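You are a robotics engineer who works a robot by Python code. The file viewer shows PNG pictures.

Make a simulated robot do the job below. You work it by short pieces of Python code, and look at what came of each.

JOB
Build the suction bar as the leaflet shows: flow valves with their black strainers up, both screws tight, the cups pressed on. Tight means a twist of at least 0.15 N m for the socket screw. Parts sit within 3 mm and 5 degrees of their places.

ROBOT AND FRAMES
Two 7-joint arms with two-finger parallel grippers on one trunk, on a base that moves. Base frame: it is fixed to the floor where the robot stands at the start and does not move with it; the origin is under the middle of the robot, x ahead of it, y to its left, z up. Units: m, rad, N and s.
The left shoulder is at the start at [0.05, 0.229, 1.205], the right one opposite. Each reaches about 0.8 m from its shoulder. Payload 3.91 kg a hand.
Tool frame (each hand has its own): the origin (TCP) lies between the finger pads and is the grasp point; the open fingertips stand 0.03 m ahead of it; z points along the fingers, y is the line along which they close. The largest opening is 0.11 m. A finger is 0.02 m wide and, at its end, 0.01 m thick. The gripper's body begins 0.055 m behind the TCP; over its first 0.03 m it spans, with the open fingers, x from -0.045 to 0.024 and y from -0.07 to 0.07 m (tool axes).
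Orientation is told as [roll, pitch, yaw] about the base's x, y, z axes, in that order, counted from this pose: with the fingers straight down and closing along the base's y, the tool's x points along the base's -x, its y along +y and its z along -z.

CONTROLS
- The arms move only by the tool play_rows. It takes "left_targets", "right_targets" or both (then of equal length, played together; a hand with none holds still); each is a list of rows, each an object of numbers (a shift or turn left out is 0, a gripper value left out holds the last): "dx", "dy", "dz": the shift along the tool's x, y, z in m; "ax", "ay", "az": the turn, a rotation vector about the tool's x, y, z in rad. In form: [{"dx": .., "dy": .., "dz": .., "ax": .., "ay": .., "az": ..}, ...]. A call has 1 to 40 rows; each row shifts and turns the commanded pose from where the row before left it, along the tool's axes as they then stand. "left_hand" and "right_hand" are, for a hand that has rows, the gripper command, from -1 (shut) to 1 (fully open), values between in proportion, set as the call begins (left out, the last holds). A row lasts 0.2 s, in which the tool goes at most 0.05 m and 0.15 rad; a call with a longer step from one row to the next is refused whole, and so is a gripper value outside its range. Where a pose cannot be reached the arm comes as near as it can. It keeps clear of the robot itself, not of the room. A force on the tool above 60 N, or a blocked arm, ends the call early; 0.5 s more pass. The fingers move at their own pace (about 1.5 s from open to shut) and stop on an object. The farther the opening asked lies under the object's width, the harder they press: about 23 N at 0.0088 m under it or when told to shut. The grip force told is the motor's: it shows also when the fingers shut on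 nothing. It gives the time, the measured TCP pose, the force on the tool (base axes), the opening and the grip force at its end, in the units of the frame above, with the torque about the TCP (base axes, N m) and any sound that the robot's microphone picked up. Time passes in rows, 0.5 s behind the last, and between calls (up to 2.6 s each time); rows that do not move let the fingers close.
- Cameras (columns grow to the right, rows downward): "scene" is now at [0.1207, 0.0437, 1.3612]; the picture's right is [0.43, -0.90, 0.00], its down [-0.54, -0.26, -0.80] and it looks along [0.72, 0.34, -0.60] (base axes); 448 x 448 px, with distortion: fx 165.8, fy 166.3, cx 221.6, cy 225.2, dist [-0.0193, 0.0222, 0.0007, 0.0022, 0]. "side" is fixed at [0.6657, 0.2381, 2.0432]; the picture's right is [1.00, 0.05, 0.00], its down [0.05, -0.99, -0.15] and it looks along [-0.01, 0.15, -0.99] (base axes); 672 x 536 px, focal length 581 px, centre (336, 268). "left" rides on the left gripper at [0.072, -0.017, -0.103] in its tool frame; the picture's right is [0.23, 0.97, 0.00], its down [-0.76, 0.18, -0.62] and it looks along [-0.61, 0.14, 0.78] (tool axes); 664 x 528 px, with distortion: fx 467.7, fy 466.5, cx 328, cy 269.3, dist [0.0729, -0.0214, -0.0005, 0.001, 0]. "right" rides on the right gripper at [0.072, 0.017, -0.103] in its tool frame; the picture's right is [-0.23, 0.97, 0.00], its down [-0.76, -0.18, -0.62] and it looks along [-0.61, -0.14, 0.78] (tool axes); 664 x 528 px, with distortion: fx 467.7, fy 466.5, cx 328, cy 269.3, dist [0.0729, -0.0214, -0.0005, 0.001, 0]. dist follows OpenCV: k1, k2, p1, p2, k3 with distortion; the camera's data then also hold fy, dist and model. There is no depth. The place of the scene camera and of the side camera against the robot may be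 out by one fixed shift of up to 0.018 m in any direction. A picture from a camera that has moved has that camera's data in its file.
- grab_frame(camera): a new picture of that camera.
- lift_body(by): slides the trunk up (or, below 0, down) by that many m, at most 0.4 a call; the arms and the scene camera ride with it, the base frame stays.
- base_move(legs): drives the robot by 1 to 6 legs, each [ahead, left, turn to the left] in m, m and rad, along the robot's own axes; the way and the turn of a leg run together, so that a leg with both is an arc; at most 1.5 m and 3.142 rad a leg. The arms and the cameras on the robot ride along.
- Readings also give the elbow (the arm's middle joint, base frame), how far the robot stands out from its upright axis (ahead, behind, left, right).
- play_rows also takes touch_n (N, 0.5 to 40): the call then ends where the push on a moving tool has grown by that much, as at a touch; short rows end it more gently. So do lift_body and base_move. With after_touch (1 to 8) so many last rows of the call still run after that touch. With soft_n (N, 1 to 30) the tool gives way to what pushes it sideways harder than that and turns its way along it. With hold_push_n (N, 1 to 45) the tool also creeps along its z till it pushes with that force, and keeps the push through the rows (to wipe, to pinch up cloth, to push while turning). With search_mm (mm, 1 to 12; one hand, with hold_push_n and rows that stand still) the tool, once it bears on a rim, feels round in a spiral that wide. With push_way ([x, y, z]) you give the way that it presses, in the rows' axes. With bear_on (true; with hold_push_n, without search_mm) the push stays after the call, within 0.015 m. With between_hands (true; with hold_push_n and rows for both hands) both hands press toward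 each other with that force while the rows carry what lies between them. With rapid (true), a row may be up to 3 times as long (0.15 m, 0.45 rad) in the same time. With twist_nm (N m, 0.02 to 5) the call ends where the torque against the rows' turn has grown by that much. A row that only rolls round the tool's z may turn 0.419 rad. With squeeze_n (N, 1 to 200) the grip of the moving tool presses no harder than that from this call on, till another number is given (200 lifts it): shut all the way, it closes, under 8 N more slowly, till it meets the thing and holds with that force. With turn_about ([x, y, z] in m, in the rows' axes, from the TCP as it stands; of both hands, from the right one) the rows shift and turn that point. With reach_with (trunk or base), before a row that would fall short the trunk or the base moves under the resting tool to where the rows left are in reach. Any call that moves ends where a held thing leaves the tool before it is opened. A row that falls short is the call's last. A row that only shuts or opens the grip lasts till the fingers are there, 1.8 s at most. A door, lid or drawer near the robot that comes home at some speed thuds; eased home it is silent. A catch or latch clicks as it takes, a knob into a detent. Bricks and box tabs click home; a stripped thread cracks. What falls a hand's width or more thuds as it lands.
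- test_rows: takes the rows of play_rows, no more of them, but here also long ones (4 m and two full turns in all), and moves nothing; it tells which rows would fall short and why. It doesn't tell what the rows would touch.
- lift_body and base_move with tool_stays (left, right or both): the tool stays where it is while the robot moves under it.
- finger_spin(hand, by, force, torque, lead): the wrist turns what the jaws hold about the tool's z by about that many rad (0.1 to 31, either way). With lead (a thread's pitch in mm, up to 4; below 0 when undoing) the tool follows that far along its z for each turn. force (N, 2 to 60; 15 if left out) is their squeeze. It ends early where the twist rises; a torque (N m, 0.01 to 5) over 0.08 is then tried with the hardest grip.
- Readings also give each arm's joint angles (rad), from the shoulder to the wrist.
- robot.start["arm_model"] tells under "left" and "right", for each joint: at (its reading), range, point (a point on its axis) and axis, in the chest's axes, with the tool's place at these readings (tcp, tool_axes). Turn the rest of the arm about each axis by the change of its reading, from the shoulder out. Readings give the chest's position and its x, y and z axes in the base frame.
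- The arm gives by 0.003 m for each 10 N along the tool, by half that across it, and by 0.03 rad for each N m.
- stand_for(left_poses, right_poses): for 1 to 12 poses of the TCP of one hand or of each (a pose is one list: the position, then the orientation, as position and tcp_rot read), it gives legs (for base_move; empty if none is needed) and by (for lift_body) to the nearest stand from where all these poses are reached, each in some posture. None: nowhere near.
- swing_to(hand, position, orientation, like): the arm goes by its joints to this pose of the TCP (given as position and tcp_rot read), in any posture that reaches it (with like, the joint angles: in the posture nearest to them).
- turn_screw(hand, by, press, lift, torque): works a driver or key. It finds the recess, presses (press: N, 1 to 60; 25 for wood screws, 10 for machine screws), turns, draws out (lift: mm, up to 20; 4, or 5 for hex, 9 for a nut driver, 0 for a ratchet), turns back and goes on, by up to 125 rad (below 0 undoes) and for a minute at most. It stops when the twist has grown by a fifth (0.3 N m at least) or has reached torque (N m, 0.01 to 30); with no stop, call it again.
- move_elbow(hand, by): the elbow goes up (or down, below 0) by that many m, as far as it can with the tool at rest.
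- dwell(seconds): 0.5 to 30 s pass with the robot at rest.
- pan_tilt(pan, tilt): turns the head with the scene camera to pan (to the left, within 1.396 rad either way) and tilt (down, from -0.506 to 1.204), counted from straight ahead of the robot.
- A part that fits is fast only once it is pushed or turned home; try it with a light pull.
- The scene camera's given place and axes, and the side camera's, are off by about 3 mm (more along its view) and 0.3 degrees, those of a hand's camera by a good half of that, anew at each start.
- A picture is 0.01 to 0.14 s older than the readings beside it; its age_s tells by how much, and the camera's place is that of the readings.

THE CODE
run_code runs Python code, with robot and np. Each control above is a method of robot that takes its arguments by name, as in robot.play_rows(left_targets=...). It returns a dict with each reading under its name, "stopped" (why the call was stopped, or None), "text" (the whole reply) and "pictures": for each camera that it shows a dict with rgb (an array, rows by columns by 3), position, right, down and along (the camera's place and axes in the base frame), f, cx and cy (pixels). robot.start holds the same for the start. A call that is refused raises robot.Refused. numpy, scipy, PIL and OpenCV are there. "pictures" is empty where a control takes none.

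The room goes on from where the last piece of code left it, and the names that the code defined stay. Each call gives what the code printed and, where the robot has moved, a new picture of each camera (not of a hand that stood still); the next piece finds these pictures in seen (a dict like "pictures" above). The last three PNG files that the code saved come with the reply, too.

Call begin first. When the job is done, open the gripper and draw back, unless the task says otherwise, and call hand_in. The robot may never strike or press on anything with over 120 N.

Request:
begin()

```text
The code runs in /workdir/runs/start0.
clock: 0.0
left_position: [0.3475, 0.3611, 1.196]
left_tcp_rot: [-0.001, -0.001, 0.004]
left_ft_force: [0.2, -1.1, 0.2]
left_moment: [0.01, 0.03, -0.01]
left_opening: 0.1101
left_gripper_force: 0.1
left_joint angles: [-0.044, 2.124, 0.323, 1.96, 2.18, -1.581, 0.499]
left_elbow: [0.076, 0.4859, 1.3732]
right_position: [0.2871, 0.025, 1.2271]
right_tcp_rot: [0.0, 0.002, -0.001]
right_ft_force: [-0.6, -0.4, 0.0]
right_moment: [-0.01, 0.0, 0.0]
right_opening: 0.11
right_gripper_force: 0.1
right_joint angles: [1.925, 0.143, -1.192, 1.813, -1.105, 1.874, -1.33]
right_elbow: [0.3384, -0.2525, 1.3205]
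trunk travel left (down, up): [-0.425, 0.078]
robot x, y, heading: [-0.0018, -0.0003, -0.001]
stands out: [0.403, 0.295, 0.563, 0.315]
chest position: [0.0002, 0.0008, 1.2056]
chest axes: [[1.0, 0.0, 0.0], [0.0, 1.0, 0.0], [0.0, 0.0, 1.0]]
head pan, tilt: [0.445, 0.646]
at 0 s; pictures: scene, right, left, side
```

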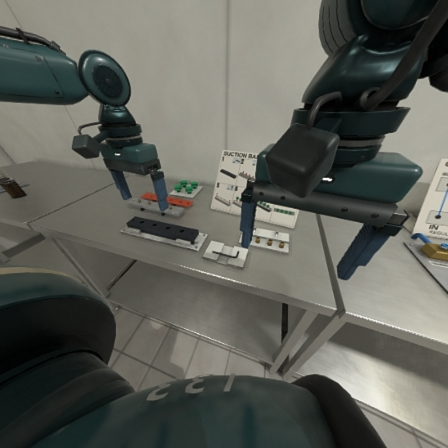

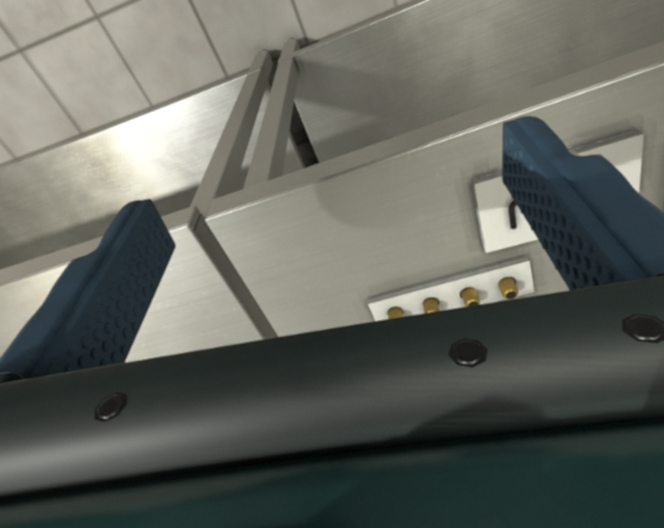

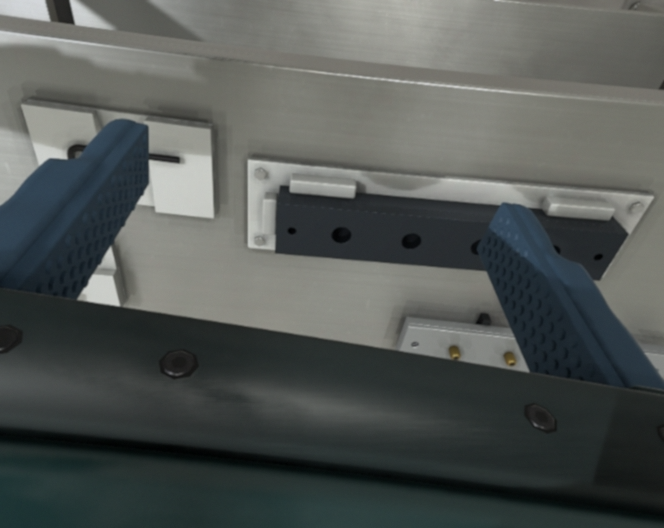

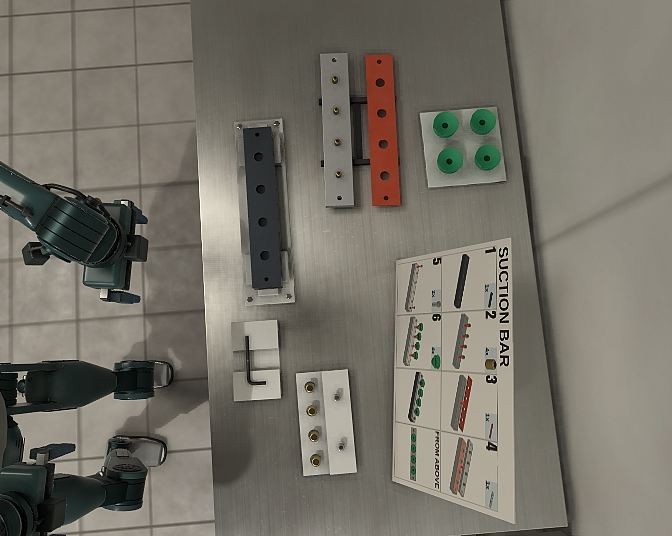

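```python
from PIL import Image
import cv2, json
print(robot.start.keys())
P=robot.start['pictures']
for k,v in P.items():
    print(k,{a:(b if a!='rgb' else b.shape) for a,b in v.items()})
print(robot.start['arm_model'])
def crop(img,box,s,name,rot=0):
    im=Image.fromarray(img).crop(box)
    im=im.resize((int(im.width*s),int(im.height*s)),Image.LANCZOS)
    if rot: im=im.rotate(rot,expand=True)
    im.save(name)
crop(P['side']['rgb'],(380,225,530,530),4,'a.png',90)
crop(P['side']['rgb'],(220,40,520,320),3.5,'b.png')
crop(P['side']['rgb'],(220,300,380,490),5,'c.png')
```

```text
dict_keys(['stopped', 'text', 'clock', 'left_position', 'left_tcp_rot', 'left_ft_force', 'left_moment', 'left_opening', 'left_gripper_force', 'left_joint angles', 'left_elbow', 'right_position', 'right_tcp_rot', 'right_ft_force', 'right_moment', 'right_opening', 'right_gripper_force', 'right_joint angles', 'right_elbow', 'trunk travel left (down, up)', 'robot x, y, heading', 'stands out', 'chest position', 'chest axes', 'head pan, tilt', 'pictures', 'arm_model'])
scene {'position': array([0.1207, 0.0437, 1.3612]), 'right': array([ 0.4311, -0.9023,  0.    ]), 'down': array([-0.5436, -0.2597, -0.7981]), 'along': array([ 0.7201,  0.3441, -0.6025]), 'f': 165.8, 'cx': 221.6, 'cy': 225.2, 'fy': 166.3, 'dist': array([-0.0193,  0.0222,  0.0007,  0.0022,  0.    ]), 'model': 'radial', 'age_s': 0.05, 'rgb': (448, 448, 3)}
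right {'position': array([0.2141, 0.0408, 1.332 ]), 'right': array([2.261e-01, 9.741e-01, 1.000e-04]), 'down': array([ 0.7624, -0.1771,  0.6223]), 'along': array([ 0.6063, -0.1408, -0.7828]), 'f': 467.7, 'cx': 328.0, 'cy': 269.3, 'fy': 466.5, 'dist': array([ 0.0729, -0.0214, -0.0005,  0.001 ,  0.    ]), 'model': 'radial', 'age_s': 0.024, 'rgb': (528, 664, 3)}
left {'position': array([0.2746, 0.3434, 1.3017]), 'right': array([-2.283e-01,  9.735e-01, -5.000e-04]), 'down': array([0.7616, 0.1789, 0.6229]), 'along': array([ 0.6065,  0.1418, -0.7823]), 'f': 467.7, 'cx': 328.0, 'cy': 269.3, 'fy': 466.5, 'dist': array([ 0.0729, -0.0214, -0.0005,  0.001 ,  0.    ]), 'model': 'radial', 'age_s': 0.042, 'rgb': (528, 664, 3)}
side {'position': array([0.6657, 0.2381, 2.0432]), 'right': array([0.9989, 0.047 , 0.    ]), 'down': array([ 0.0465, -0.9883, -0.1455]), 'along': array([-0.0068,  0.1454, -0.9894]), 'f': 581.1, 'cx': 336.0, 'cy': 268.0, 'age_s': 0.068, 'rgb': (536, 672, 3)}
{'left': {'at': [-0.04416, 2.12407, 0.32271, 1.95913, 2.17974, -1.58092, 0.49847], 'range': [[-1.15192, 2.96706], [-0.40143, 2.56563], [-2.56563, 2.56563], [0.03491, 2.51327], [-2.86234, 2.86234], [-2.00713, 2.00713], [-3.00197, 3.00197]], 'point': [[0.05, 0.1646, 0.0], [0.05, 0.229, 0.0], [0.0522, 0.3081, 0.0488], [0.0764, 0.4894, 0.1673], [0.1685, 0.4582, 0.1798], [0.3478, 0.361, 0.1823], [0.3479, 0.3609, 0.1273]], 'axis': [[0.0, -1.0, 0.0], [0.999, 0.0, -0.0442], [-0.0232, -0.8508, -0.5249], [0.2811, 0.4983, -0.8202], [-0.8791, 0.4764, -0.0118], [-0.4765, -0.8792, -0.0001], [-0.0016, 0.0008, 1.0]], 'slides': [False, False, False, False, False, False, False], 'tcp': [0.3481, 0.3608, -0.0077], 'tool_axes': [[-1.0, -0.0018, -0.0016], [-0.0018, 1.0, -0.0008], [0.0016, -0.0008, -1.0]]}, 'right': {'at': [1.9258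, 0.14329, -1.19154, 1.81392, -1.10497, 1.87379, -1.32977], 'range': [[-1.15192, 2.96706], [-0.40143, 2.56563], [-2.56563, 2.56563], [0.03491, 2.51327], [-2.86234, 2.86234], [-2.00713, 2.00713], [-3.00197, 3.00197]], 'point': [[0.05, -0.1646, 0.0], [0.05, -0.229, 0.0], [0.1363, -0.2423, 0.032], [0.3376, -0.2549, 0.1145], [0.3338, -0.1642, 0.1518], [0.2873, 0.0248, 0.2127], [0.2873, 0.0248, 0.1577]], 'axis': [[0.0, -1.0, 0.0], [0.3476, 0.0, -0.9376], [0.928, -0.1428, 0.344], [-0.3725, -0.3664, 0.8527], [-0.2276, 0.9268, 0.2988], [-0.9711, -0.2385, 0.0], [-0.0001, 0.0004, -1.0]], 'slides': [False, False, False, False, False, False, False], 'tcp': [0.2873, 0.0249, 0.0227], 'tool_axes': [[-1.0, 0.0003, 0.0001], [0.0003, 1.0, 0.0004], [-0.0001, 0.0004, -1.0]]}}
at 0 s; pictures: a.png, b.png, c.png
```

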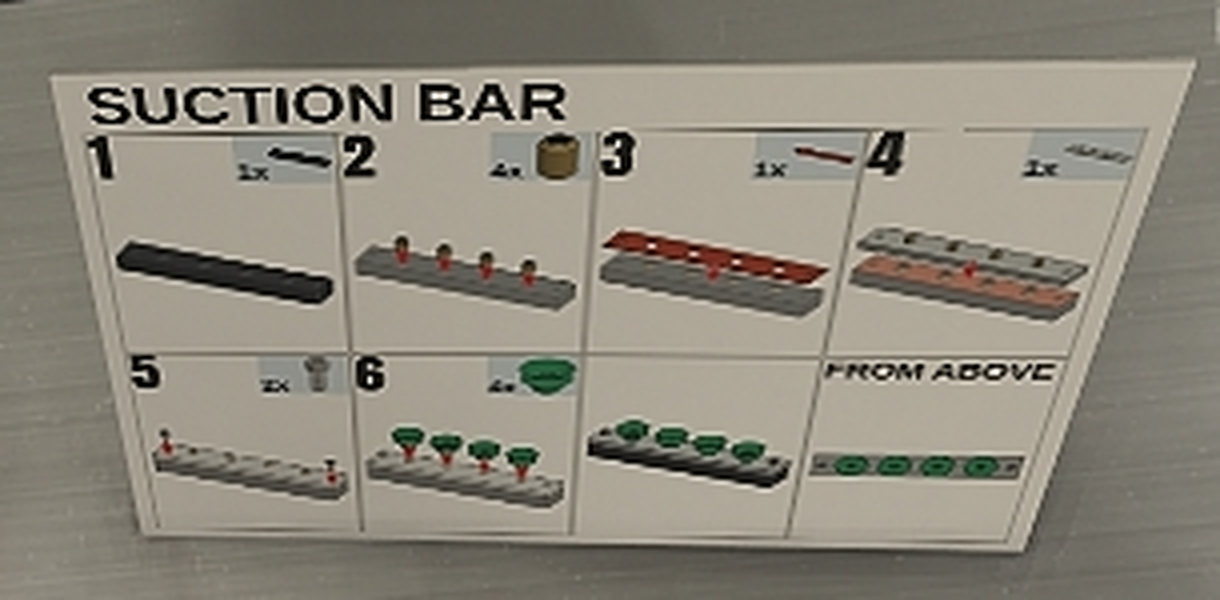

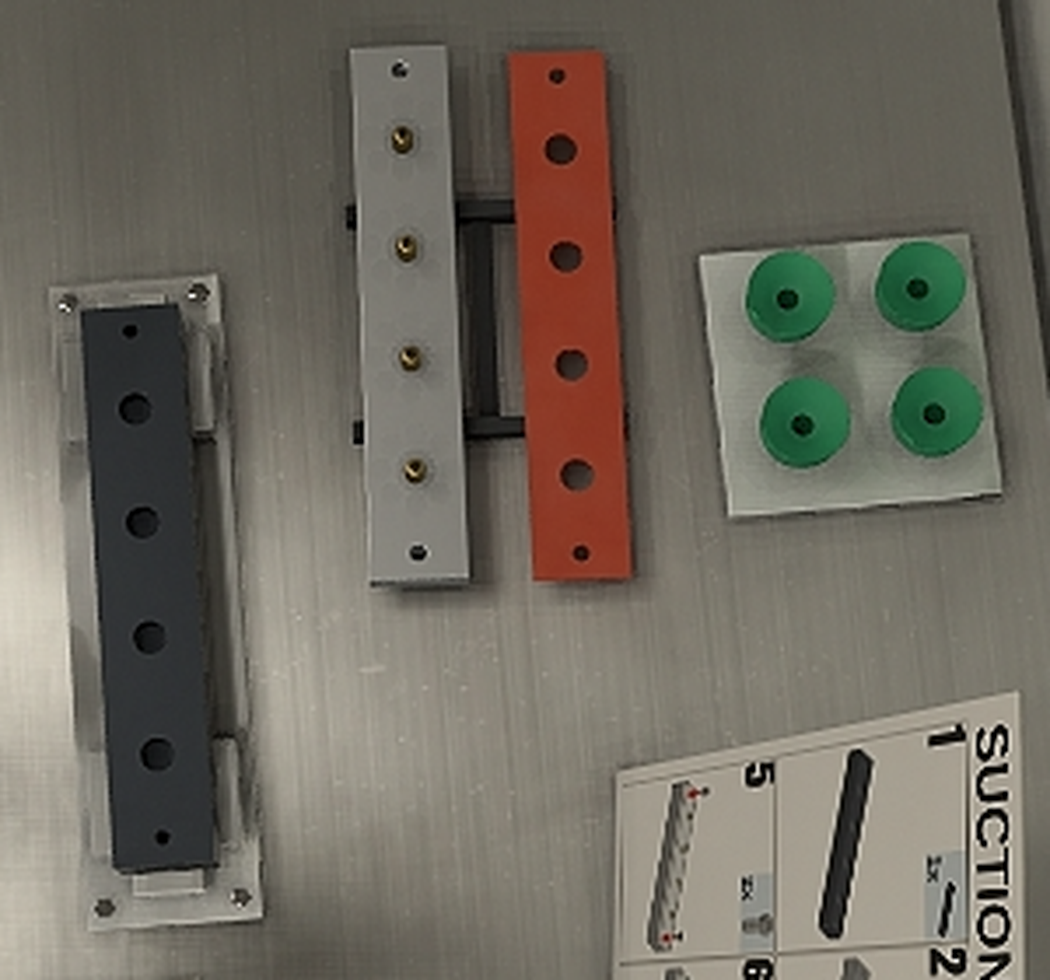

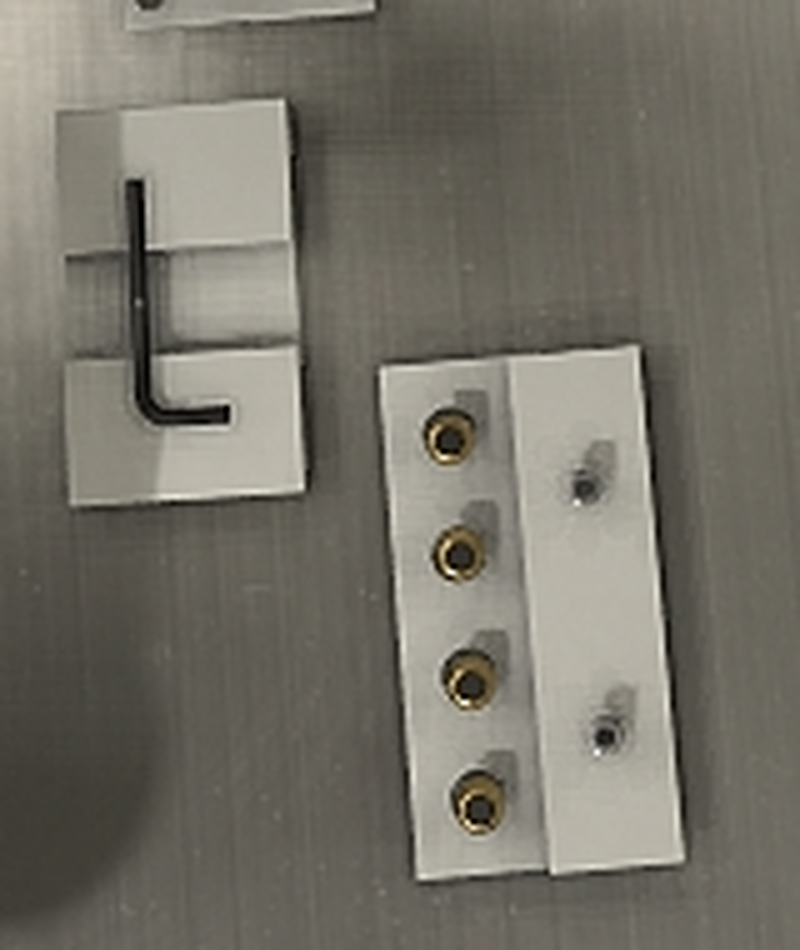

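```python
from scipy.spatial.transform import Rotation as Rot
np.set_printoptions(precision=4,suppress=True,linewidth=150)
R0=np.diag([-1.,1,-1])
def rpy2R(r): return Rot.from_euler('xyz',r).as_matrix()@R0
def R2rpy(R): return Rot.from_matrix(R@R0).as_euler('xyz')
def Kof(c): return np.array([[c['f'],0,c['cx']],[0,c.get('fy',c['f']),c['cy']],[0,0,1.]])
def Dof(c): return np.array(c.get('dist',np.zeros(5)),float)
def camR(c):
    M=np.stack([c['right'],c['down'],c['along']],1); u,s,vt=np.linalg.svd(M); return u@vt
def ray(c,uv):
    p=cv2.undistortPoints(np.array([[uv]],float),Kof(c),Dof(c))[0,0]
    d=camR(c)@np.array([p[0],p[1],1]); return np.array(c['position']),d/np.linalg.norm(d)
def onz(c,uv,z):
    o,d=ray(c,uv); return o+d*(z-o[2])/d[2]
def proj(c,X):
    X=np.atleast_2d(np.array(X,float)); Xc=(X-c['position'])@camR(c)
    return cv2.projectPoints(Xc,np.zeros(3),np.zeros(3),Kof(c),Dof(c))[0].reshape(-1,2).squeeze()
def tri(obs):
    A=np.zeros((3,3));b=np.zeros(3);rs=[]
    for c,uv in obs:
        o,d=ray(c,uv);M=np.eye(3)-np.outer(d,d);A+=M;b+=M@o;rs.append((o,M))
    X=np.linalg.solve(A,b); return X,np.array([np.linalg.norm(M@(X-o)) for o,M in rs])
S=P['side'];L=P['left'];Rr=P['right']
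sb=lambda x,y:(220+x/3.5,40+y/3.5)
sc=lambda x,y:(220+x/5,300+y/5)
for n,a,b in [('s0',(292,231),sb(162,837)),('v0',(341,235),sb(157,754)),('v1',(411,241),sb(149,637)),('s1',(598,257),sb(130,331)),('plate hole',(415,344),sb(418,552)),('nip',(455,350),sb(415,470)),('keytip',(180,160),sc(135,180)),('fixcorner',(249,159),sb(92,930))]:
    print(n,tri([(L,a),(S,b)]))
for n,a,b in [('valve0',(510,290),sc(449,440)),('valve1',(471,300),sc(459,556)),('keyshort',(513,228),sc(230,414))]:
    print(n,tri([(Rr,a),(S,b)]))
for n,b in [('cup',sb(790,297)),('cup',sb(920,285)),('cup',sb(805,422)),('cup',sb(937,411)),('gasket',sb(557,76)),('gasket',sb(581,553)),('screw',sc(583,490)),('screw',sc(605,737)),('leaf',(397,260)),('leaf',(392,482)),('edge',(213,500)),('edge',(192,20))]:
    print(n,onz(S,b,0.88))
```

```text
s0 (array([0.5246, 0.37  , 0.9315]), array([0.0034, 0.0034]))
v0 (array([0.519 , 0.4165, 0.9302]), array([0.0032, 0.0032]))
v1 (array([0.5105, 0.4835, 0.9296]), array([0.0024, 0.0024]))
s1 (array([0.4878, 0.6637, 0.9299]), array([0.0005, 0.0005]))
plate hole (array([0.6587, 0.5424, 0.9192]), array([0.0024, 0.0024]))
nip (array([0.6548, 0.5902, 0.9217]), array([0.002, 0.002]))
keytip (array([0.4899, 0.2598, 0.9061]), array([0.004, 0.004]))
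fixcorner (array([0.4823, 0.3193, 0.8897]), array([0.0043, 0.0043]))
valve0 (array([0.6193, 0.1688, 0.9101]), array([0.0018, 0.0018]))
valve1 (array([0.6256, 0.1248, 0.9097]), array([0.0027, 0.0027]))
keyshort (array([0.5346, 0.1737, 0.9035]), array([0.0024, 0.0024]))
cup [0.8735 0.7232 0.88  ]
cup [0.9513 0.7345 0.88  ]
cup [0.8839 0.6457 0.88  ]
cup [0.9622 0.6562 0.88  ]
gasket [0.7288 0.8579 0.88  ]
gasket [0.7537 0.5594 0.88  ]
screw [0.671 0.152 0.88 ]
screw [0.6838 0.0589 0.88  ]
leaf [0.7804 0.4312 0.88  ]
leaf [ 0.7846 -0.0006  0.88  ]
edge [ 0.4439 -0.0497  0.88  ]
edge [0.3217 0.9349 0.88  ]
at 0 s; pictures: none, as the robot has not moved
```

```python
ST=dict(robot.start)
def upd(r):
    global ST
    for k,v in r.items():
        if k not in('pictures',): ST[k]=v
    return r
def pose(h): return np.array(ST[h+'_position'],float),rpy2R(ST[h+'_tcp_rot'])
def mkrows(p0,Ra,p1,Rb,step=0.03,rstep=0.12,n=None):
    d=np.array(p1)-p0; rv=Rot.from_matrix(Ra.T@Rb).as_rotvec()
    if n is None: n=max(1,int(np.ceil(max(np.linalg.norm(d)/step,np.linalg.norm(rv)/rstep))))
    rows=[];R=Ra.copy()
    for i in range(n):
        dl=R.T@d/n; a=rv/n
        rows.append(dict(dx=dl[0],dy=dl[1],dz=dl[2],ax=a[0],ay=a[1],az=a[2]))
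        R=R@Rot.from_rotvec(a).as_matrix()
    return [{k:float(v) for k,v in r.items()} for r in rows]
def show(r,h):
    print(h,'p',np.array(r[h+'_position']),'rot',np.array(r[h+'_tcp_rot']),'F',r[h+'_ft_force'],'M',r[h+'_moment'],'open',r[h+'_opening'],'gf',r[h+'_gripper_force'],'stop:',r['stopped'])
def go(h,p,R=None,step=0.03,rstep=0.12,grip=None,quiet=False,test=False,hold=0,**kw):
    p0,Ra=pose(h)
    if R is None: R=Ra
    if np.shape(R)==(3,): R=rpy2R(R)
    rows=mkrows(p0,Ra,np.array(p,float),R,step,rstep)+[{}]*hold
    if test:
        r=robot.test_rows(**{h+'_targets':rows}); print(r['text']); return r
    while rows:
        a={h+'_targets':rows[:40]}; rows=rows[40:]
        if grip is not None: a[h+'_hand']=grip
        r=upd(robot.play_rows(**a,**kw))
        if r['stopped']: break
    if not quiet: show(r,h)
    return r
def gr(w): return float(np.clip(w/0.055-1,-1,1))
def snap(cam,name=None):
    c=robot.grab_frame(camera=cam)['pictures'][cam]
    if name: Image.fromarray(c['rgb']).save(name)
    return c
YAW=0.123
go('right',[0.55,0.10,1.17],[0,-0.5,0.3],test=True)
for nm,p in [('cupfar',[0.945,0.72,0.93]),('cupnear',[0.87,0.65,0.93]),('gasket',[0.74,0.70,0.92]),('base',[0.51,0.52,0.94]),('valve',[0.62,0.1,0.92]),('screw',[0.68,0.06,0.92])]:
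    print(nm,robot.stand_for(left_poses=[p+[0,0,YAW]])['text'])
    print(nm,'R',robot.stand_for(right_poses=[p+[0,0,YAW]])['text'])
```

```text
every row is in reach
cupfar legs: None
by: None
cupfar R legs: None
by: None
cupnear legs: [[0.075, 0.525, 0.0], [0.0, 0.0, -1.047]]
by: -0.1
cupnear R legs: [[0.075, 0.525, 0.0], [0.0, 0.0, 1.571]]
by: -0.1
gasket legs: [[0.075, 0.45, 0.0], [0.0, 0.0, -1.047]]
by: 0.0
gasket R legs: [[0.075, 0.45, 0.0], [0.0, 0.0, 1.571]]
by: 0.0
base legs: [[0.075, 0.0, 0.0]]
by: 0.0
base R legs: [[0.075, 0.375, 0.0], [0.0, 0.0, 0.262]]
by: 0.0
valve legs: [[0.15, -0.075, 0.0]]
by: 0.0
valve R legs: [[0.075, 0.15, 0.0], [0.0, 0.0, 0.262]]
by: 0.0
screw legs: [[0.15, -0.15, 0.0]]
by: 0.0
screw R legs: [[0.075, 0.075, 0.0], [0.0, 0.0, 0.524]]
by: 0.0
at 0 s; pictures: scene, side
```

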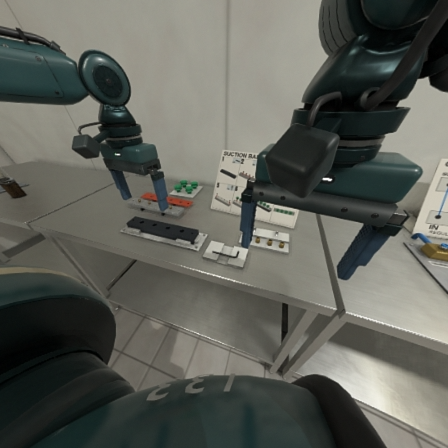

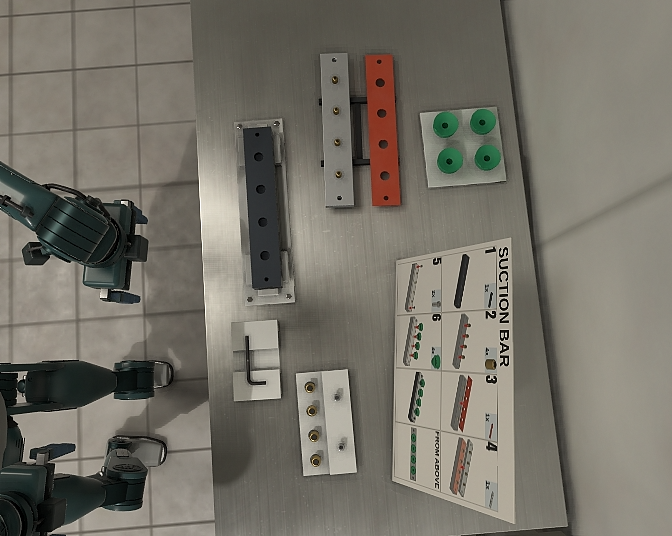

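```python
r=go('right',[0.58,0.12,1.15],[0,-0.55,0.3])
print(r['text'])
```

```text
right p [0.5824 0.1194 1.1524] rot [ 0.002 -0.551  0.296] F [0.3, 0.0, 0.2] M [-0.01, 0.03, 0.01] open 0.11 gf 0.1 stop: None
clock: 2.8
left_position: [0.3474, 0.361, 1.1961]
left_tcp_rot: [-0.001, -0.001, 0.004]
left_ft_force: [-0.4, -0.5, 0.4]
left_moment: [0.02, -0.05, 0.01]
left_opening: 0.1101
left_gripper_force: 0.1
left_joint angles: [-0.045, 2.122, 0.321, 1.962, 2.178, -1.58, 0.499]
left_elbow: [0.0776, 0.4923, 1.3739]
right_position: [0.5824, 0.1194, 1.1524]
right_tcp_rot: [0.002, -0.551, 0.296]
right_ft_force: [0.3, 0.0, 0.2]
right_moment: [-0.01, 0.03, 0.01]
right_opening: 0.11
right_gripper_force: 0.1
right_joint angles: [1.819, -0.113, -1.581, 1.023, -1.759, 1.302, -2.255]
right_elbow: [0.3448, -0.1747, 1.2827]
right joints allow a turn about the tool's z of: [5.411, -0.698]
trunk travel left (down, up): [-0.425, 0.078]
robot x, y, heading: [-0.0018, -0.0003, -0.001]
stands out: [0.624, 0.295, 0.563, 0.295]
chest position: [-0.0004, -0.0007, 1.2055]
chest axes: [[1.0, 0.0, 0.0001], [0.0, 1.0, 0.0001], [-0.0001, -0.0001, 1.0]]
head pan, tilt: [0.445, 0.646]
at 3 s; pictures: scene, right, side
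```

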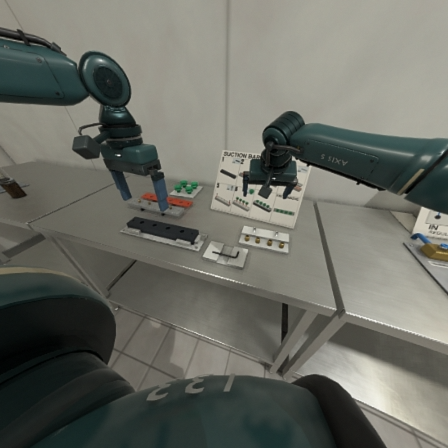

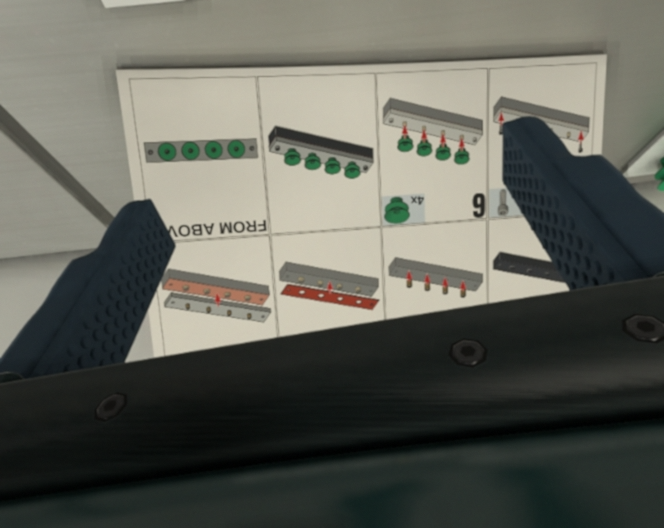

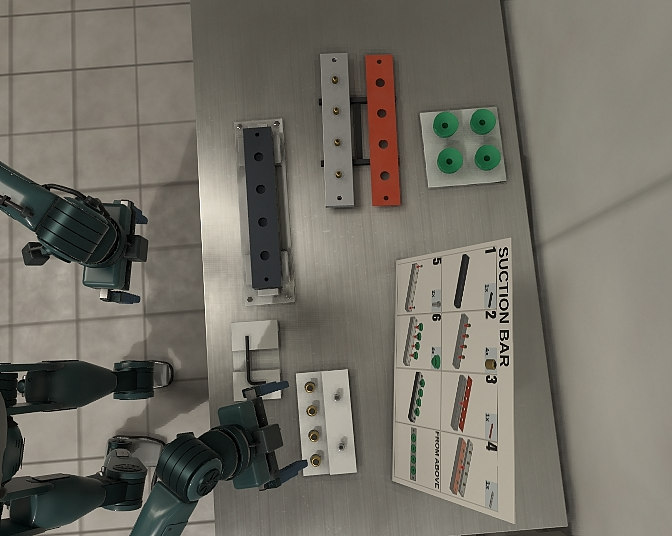

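```python
def rot180(c,name,s=2,box=(0,0,664,400)):
    crop(c['rgb'],box,s,name,180)
rot180(seen['right'],'a.png')
r=go('right',[0.66,0.14,1.17],[0,-0.85,0.42],test=True)
r=go('right',[0.66,0.14,1.17],[0,-0.85,0.42])
c=snap('right'); rot180(c,'b.png')
```

```text
every row is in reach
right p [0.6565 0.1417 1.1693] rot [-0.001 -0.849  0.423] F [0.3, 0.5, -0.7] M [0.0, 0.01, -0.01] open 0.11 gf 0.0 stop: None
at 4 s; pictures: scene, right, side, a.png, b.png
```

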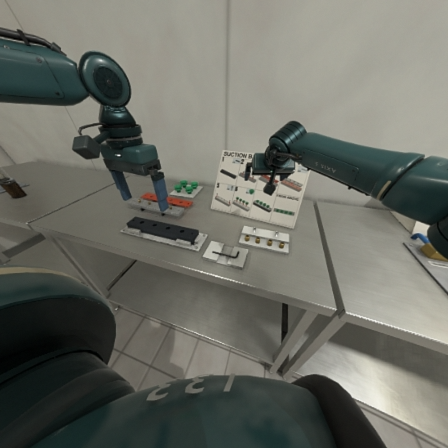

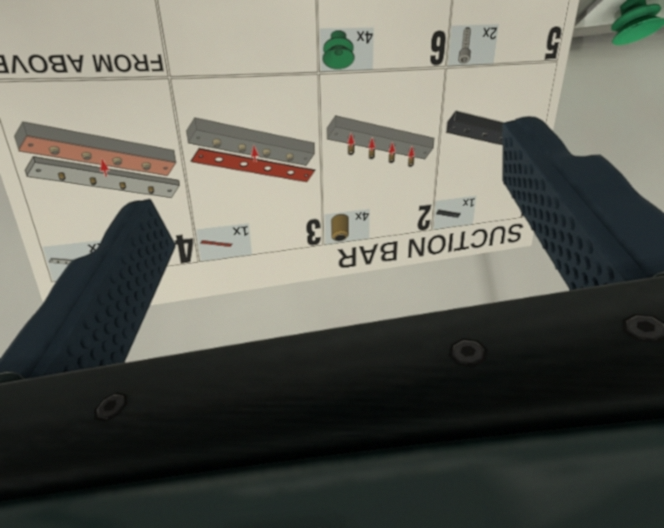

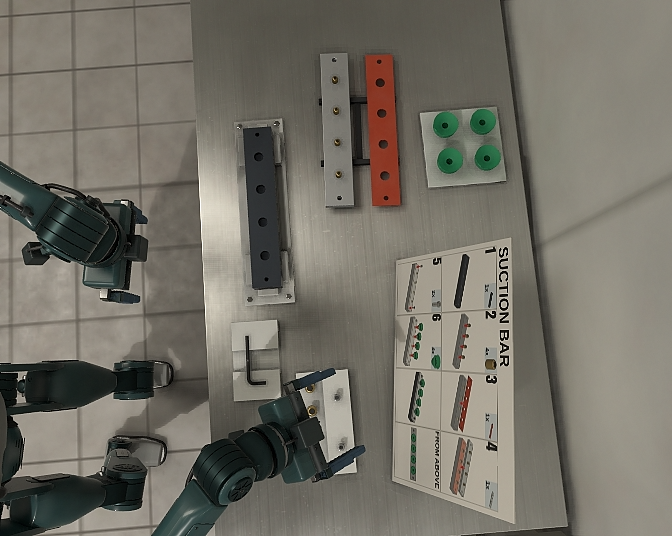

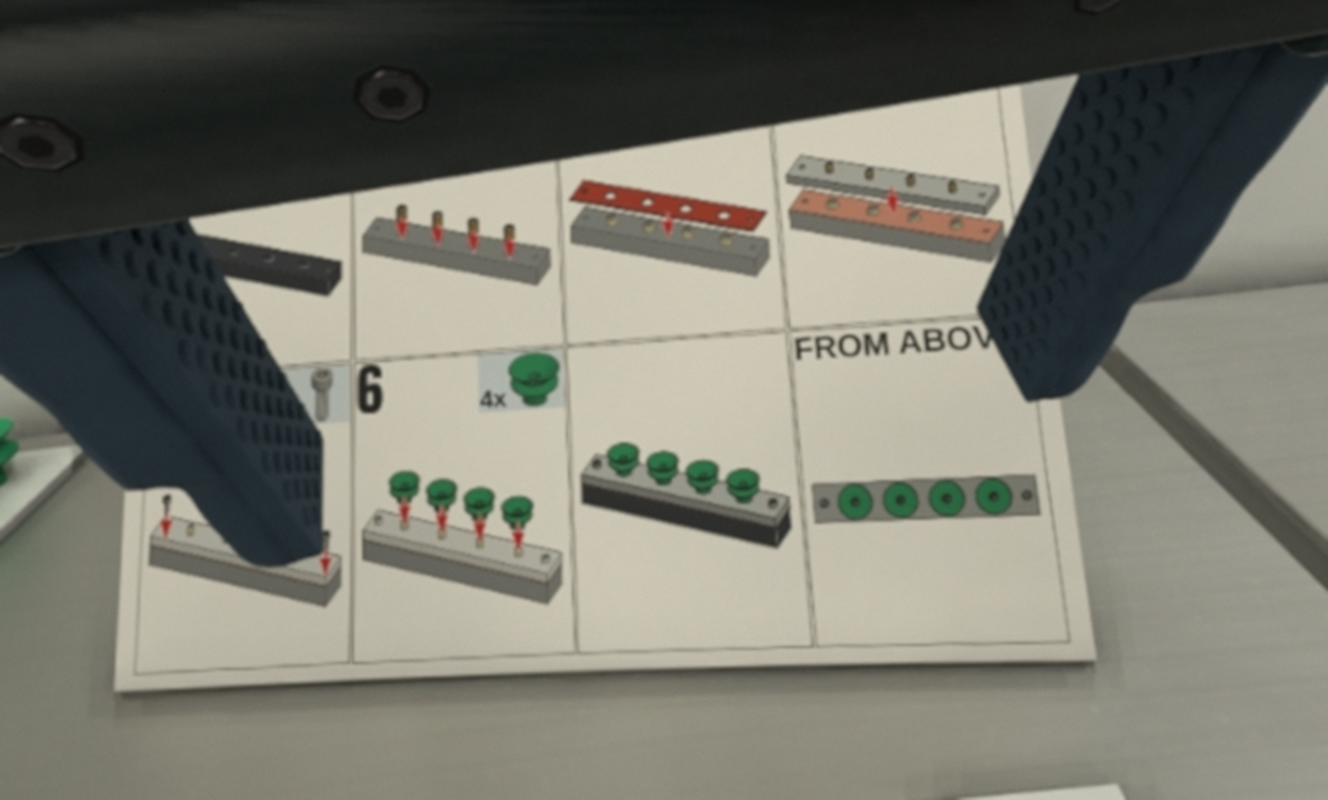

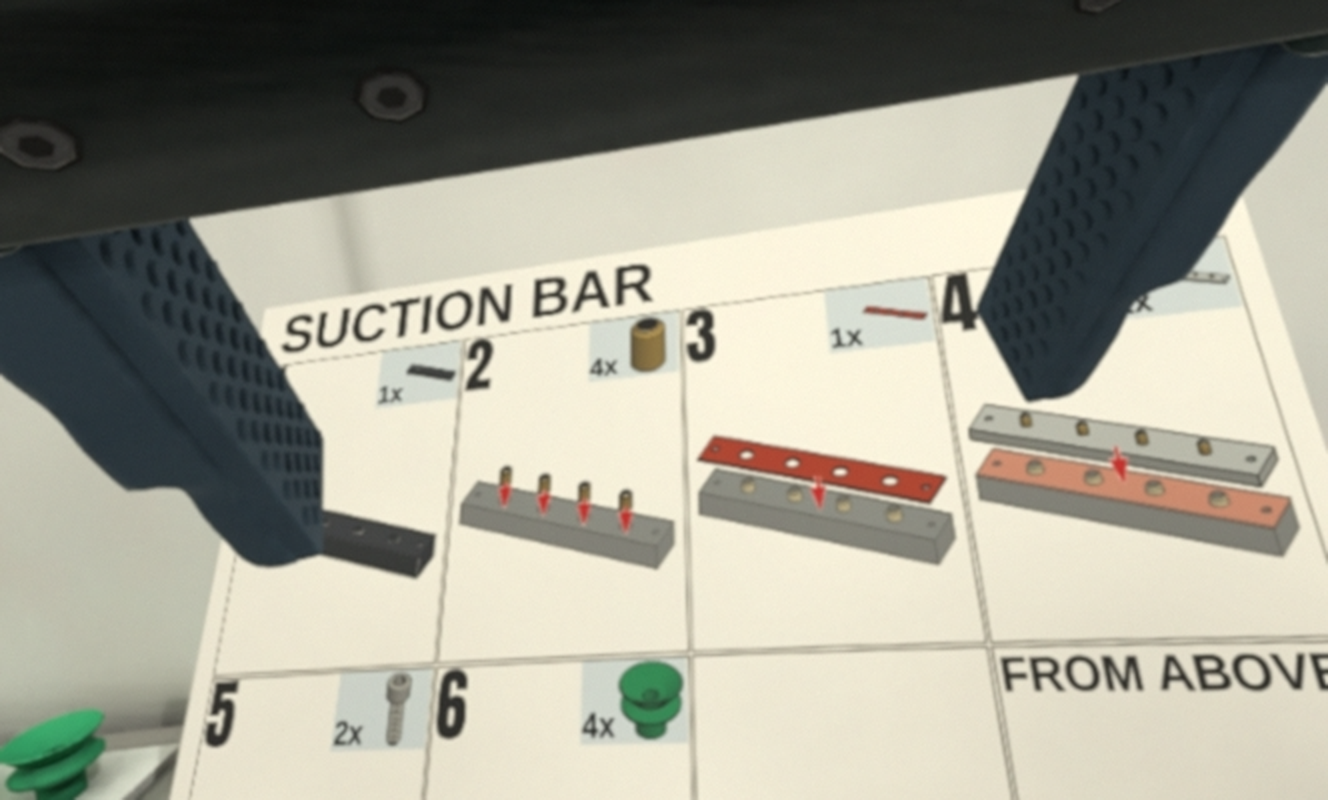

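```python
V=[]
r=go('right',[0.58,0.09,1.08],[0,-0.15,YAW+0.23])
r=go('right',[0.60,0.09,1.00],[0,-0.15,YAW+0.23],test=True)
r=go('right',[0.60,0.09,1.00],[0,-0.15,YAW+0.23])
c=snap('right'); V.append(c); rot180(c,'a.png')
```

```text
right p [0.5816 0.0899 1.0802] rot [-0.002 -0.155  0.352] F [0.7, 0.2, -0.1] M [0.01, -0.02, -0.03] open 0.11 gf 0.1 stop: None
every row is in reach
right p [0.6007 0.0901 1.0015] rot [-0.001 -0.146  0.354] F [0.7, -0.7, 0.0] M [0.02, 0.01, 0.02] open 0.11 gf 0.1 stop: None
at 7 s; pictures: scene, right, side, a.png
```

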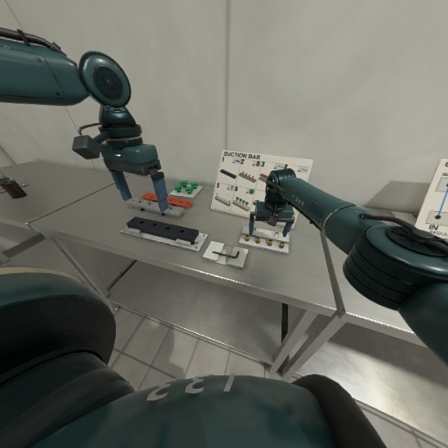

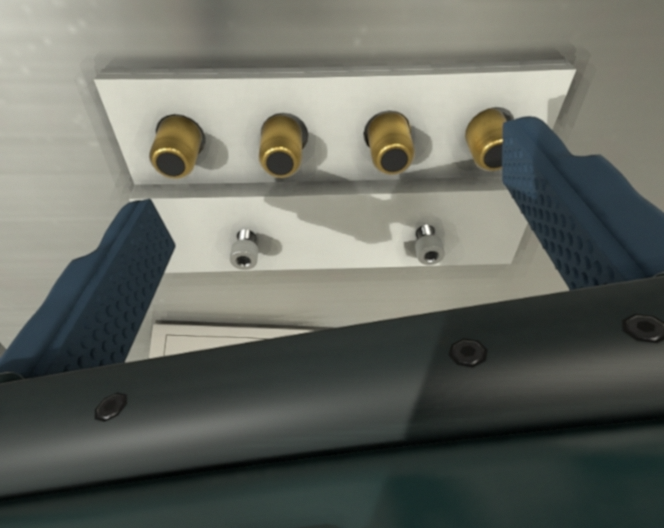

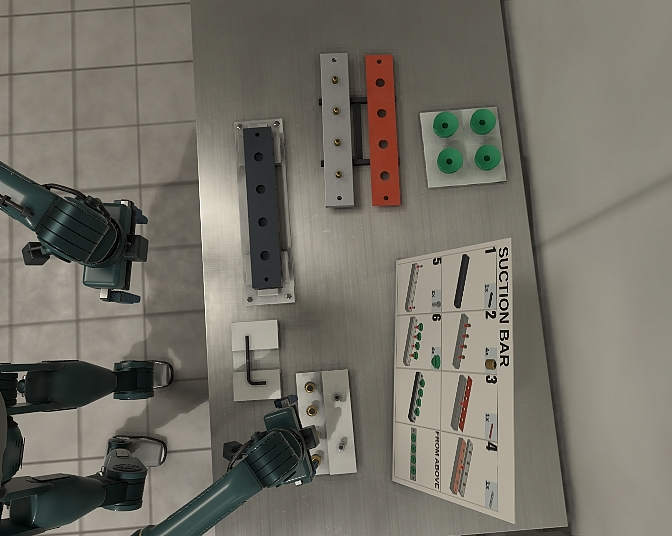

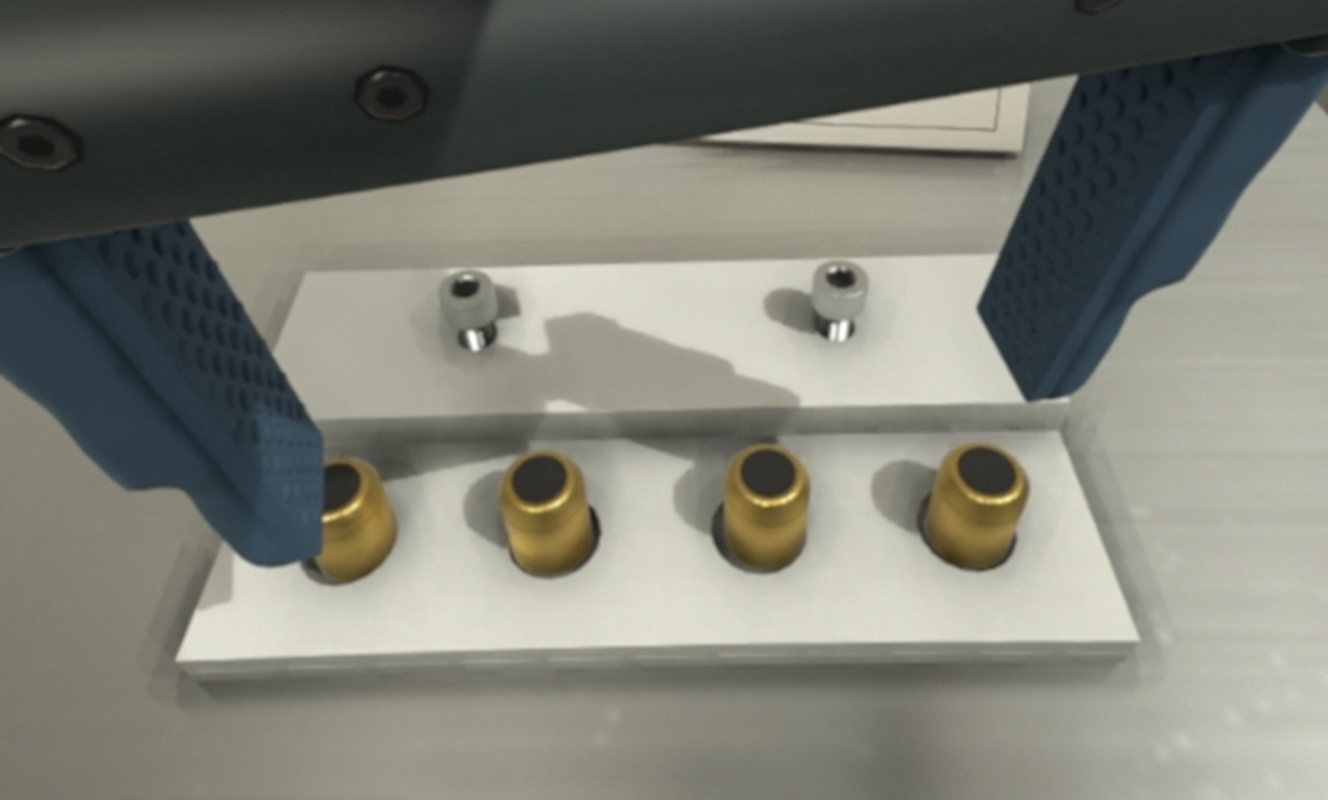

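```python
r=go('right',[0.50,0.17,1.03],[0,-0.1,YAW+0.4],test=True)
r=go('right',[0.50,0.17,1.03],[0,-0.1,YAW+0.4])
cK=snap('right'); rot180(cK,'a.png')
r=go('right',[0.40,0.0,1.12],[0,0,0.2])
go('right',[0.30,-0.22,1.10],[0,0,0],test=True)
```

```text
every row is in reach
right p [0.4997 0.1671 1.027 ] rot [-0.002 -0.107  0.519] F [1.2, 0.2, -0.9] M [0.02, -0.01, 0.01] open 0.11 gf 0.1 stop: None
right p [0.3994 0.0004 1.1212] rot [-0.001  0.004  0.209] F [0.0, 0.7, 0.2] M [-0.03, -0.03, -0.01] open 0.11 gf 0.1 stop: None
every row is in reach
at 10 s; pictures: scene, right, side, a.png
```

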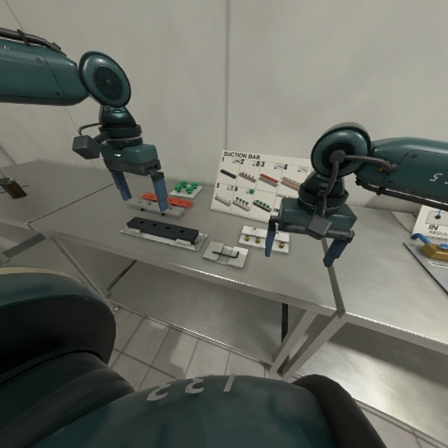

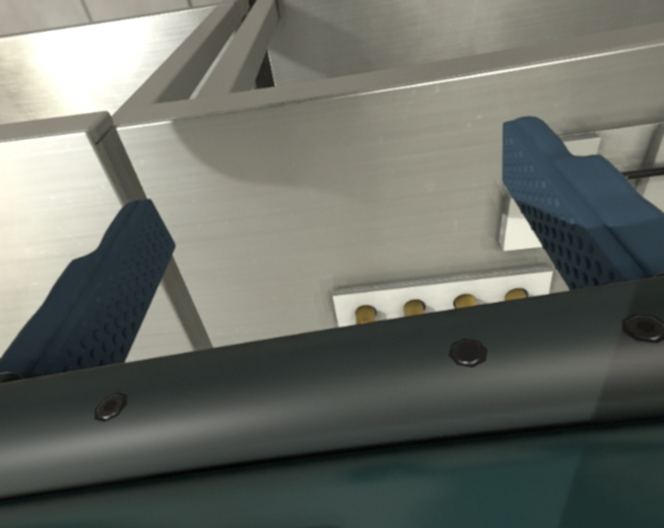

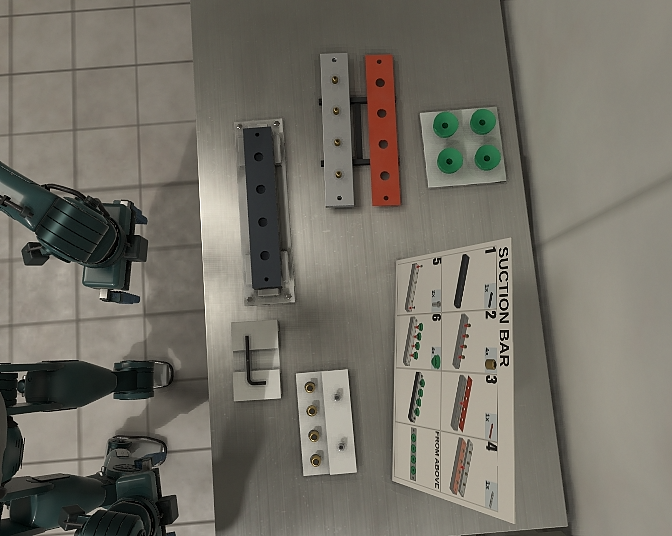

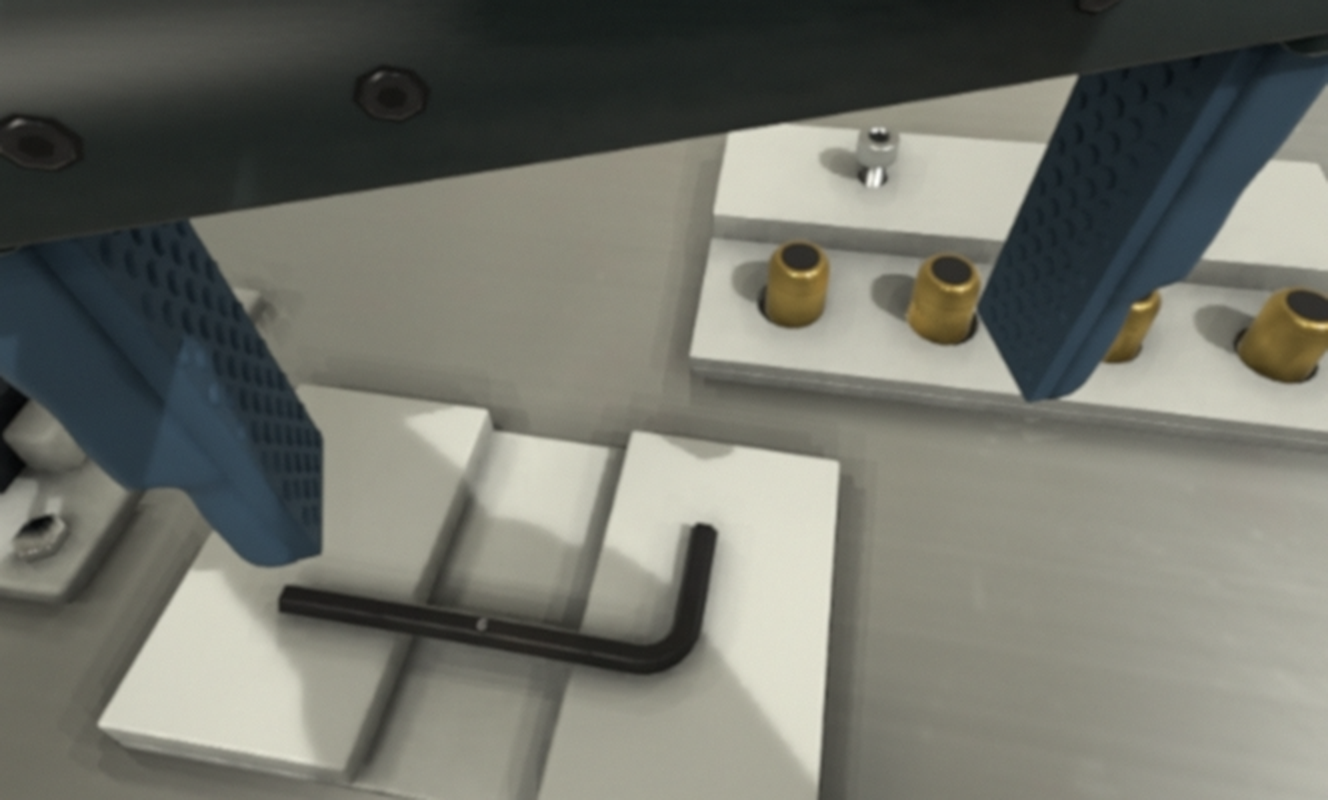

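```python
r=go('right',[0.30,-0.22,1.12],[0,0,0])
r=upd(robot.base_move(legs=[[0.0,0.17,0.0],[0,0,-0.45]]))
print(r['stopped'],r['robot x, y, heading'])
x,y,h=r['robot x, y, heading']
d=np.array([0.095-x,0.17-y]); 
r=upd(robot.base_move(legs=[[float(d[0]*np.cos(h)+d[1]*np.sin(h)),float(-d[0]*np.sin(h)+d[1]*np.cos(h)),0]]))
print(r['text'])
```

```text
right p [ 0.303  -0.2189  1.1198] rot [0.002 0.    0.   ] F [0.7, -0.2, -0.9] M [0.0, 0.01, 0.0] open 0.11 gf 0.0 stop: None
None [-0.0019, 0.1663, -0.442]
clock: 17.6
left_position: [0.564, 0.3506, 1.1971]
left_tcp_rot: [-0.001, -0.003, -0.44]
left_ft_force: [0.0, -0.3, 0.5]
left_moment: [-0.02, -0.05, 0.05]
left_opening: 0.1101
left_gripper_force: 0.0
left_joint angles: [-0.045, 2.119, 0.318, 1.967, 2.173, -1.574, 0.501]
left_elbow: [0.3767, 0.5843, 1.3734]
right_position: [0.2745, -0.1515, 1.1202]
right_tcp_rot: [-0.001, 0.003, -0.445]
right_ft_force: [-0.1, -0.1, 0.4]
right_moment: [-0.05, 0.01, 0.03]
right_opening: 0.11
right_gripper_force: 0.0
right_joint angles: [1.735, 1.089, -1.33, 2.351, -1.237, 1.789, -1.831]
right_elbow: [0.0736, -0.3641, 1.2418]
trunk travel left (down, up): [-0.429, 0.074]
robot x, y, heading: [0.0962, 0.174, -0.444]
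stands out: [0.394, 0.295, 0.564, 0.556]
chest position: [0.0952, 0.1739, 1.2087]
chest axes: [[0.9037, -0.4282, 0.0003], [0.4282, 0.9037, 0.0002], [-0.0004, -0.0001, 1.0]]
head pan, tilt: [0.445, 0.646]
at 18 s; pictures: scene, right, left, side
```

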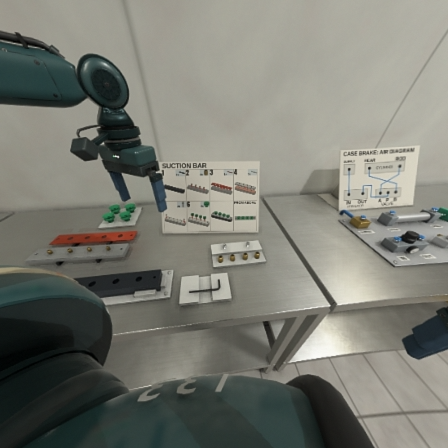

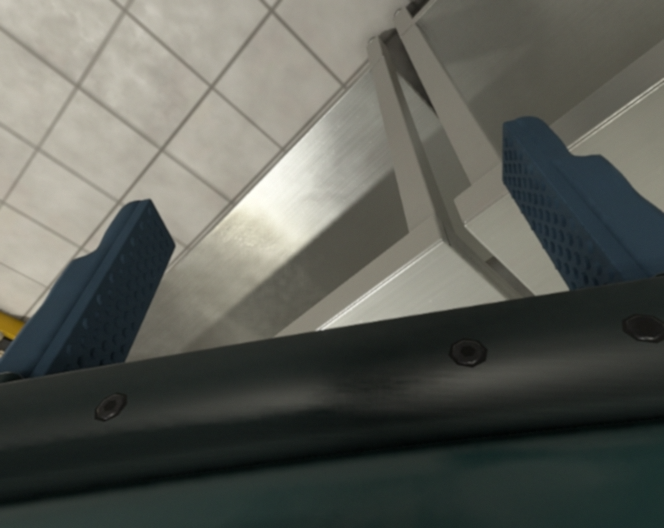

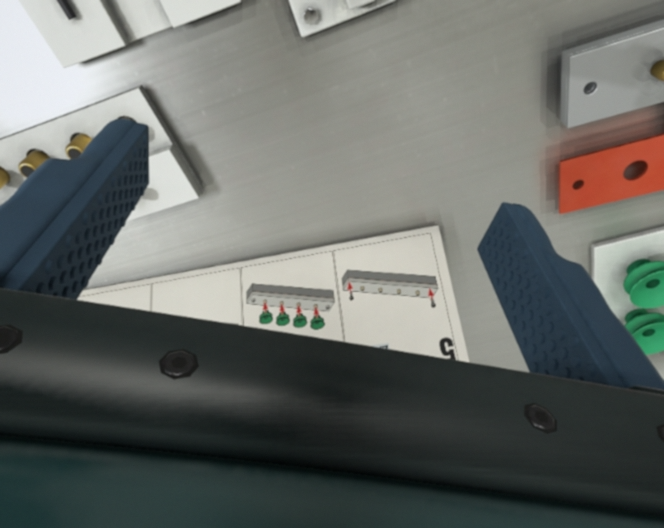

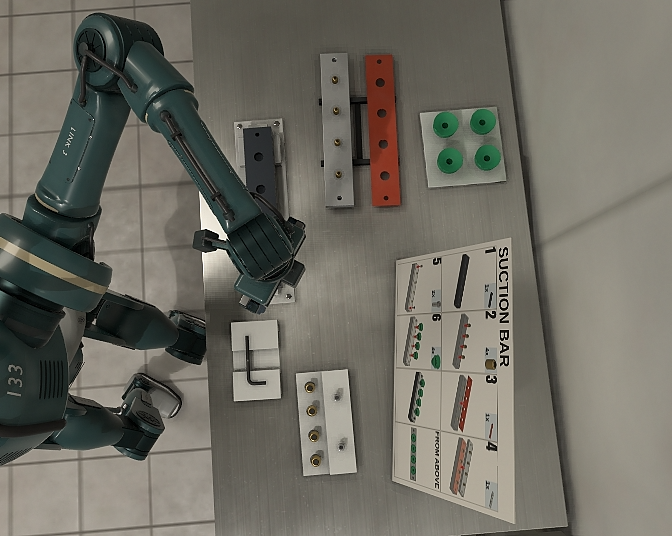

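```python
def snapL(name=None,h='left'):
    r=robot.grab_frame(camera=h); c=r['pictures'][h]
    if h+'_position' in r: upd(r)
    c=dict(c); c['tp'],c['tR']=pose(h)
    if name: Image.fromarray(c['rgb']).save(name)
    return c
def Rz(a): return Rot.from_euler('z',a).as_matrix()
def viewpose(X,yaw,z,ahead=0.04):
    p=np.array([X[0],X[1],z])-Rz(yaw)@np.array([ahead,0,0]); return p,[0,0,yaw]
CAL=[]
B1=np.array([0.512,0.45,0.93])
for yaw,z in [(YAW,1.08),(YAW-0.9,1.04),(YAW+0.9,1.04)]:
    p,o=viewpose(B1,yaw,z)
    t=go('left',p,o,test=True)
    if 'every row' in t['text']:
        go('left',p,o,hold=2); CAL.append(snapL('v%d.png'%len(CAL))); print(ST['left_joint angles'])
r=robot.grab_frame(camera='left'); print(r.keys())
```

```text
every row is in reach
left p [0.4738 0.4455 1.0812] rot [-0.004 -0.002  0.12 ] F [0.1, 0.1, -0.1] M [0.01, 0.01, 0.01] open 0.1101 gf 0.1 stop: None
[0.756, 2.19, -0.773, 2.405, 1.932, -1.304, 0.913]
every row is in reach
left p [0.4816 0.48   1.039 ] rot [-0.001  0.008 -0.774] F [-0.1, 0.0, 1.3] M [0.03, -0.03, -0.01] open 0.1101 gf 0.1 stop: None
[0.822, 2.168, -1.023, 2.351, 1.787, -1.232, -0.072]
every row is in reach
left p [0.4922 0.4147 1.0408] rot [-0.002 -0.004  1.023] F [0.0, -0.3, 0.8] M [0.02, 0.0, 0.02] open 0.1101 gf 0.2 stop: None
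[0.6, 1.991, -0.709, 2.398, 1.759, -1.276, 2.007]
dict_keys(['stopped', 'text', 'taken', 'pictures'])
at 25 s; pictures: scene, left, side, v0.png, v1.png, v2.png
```

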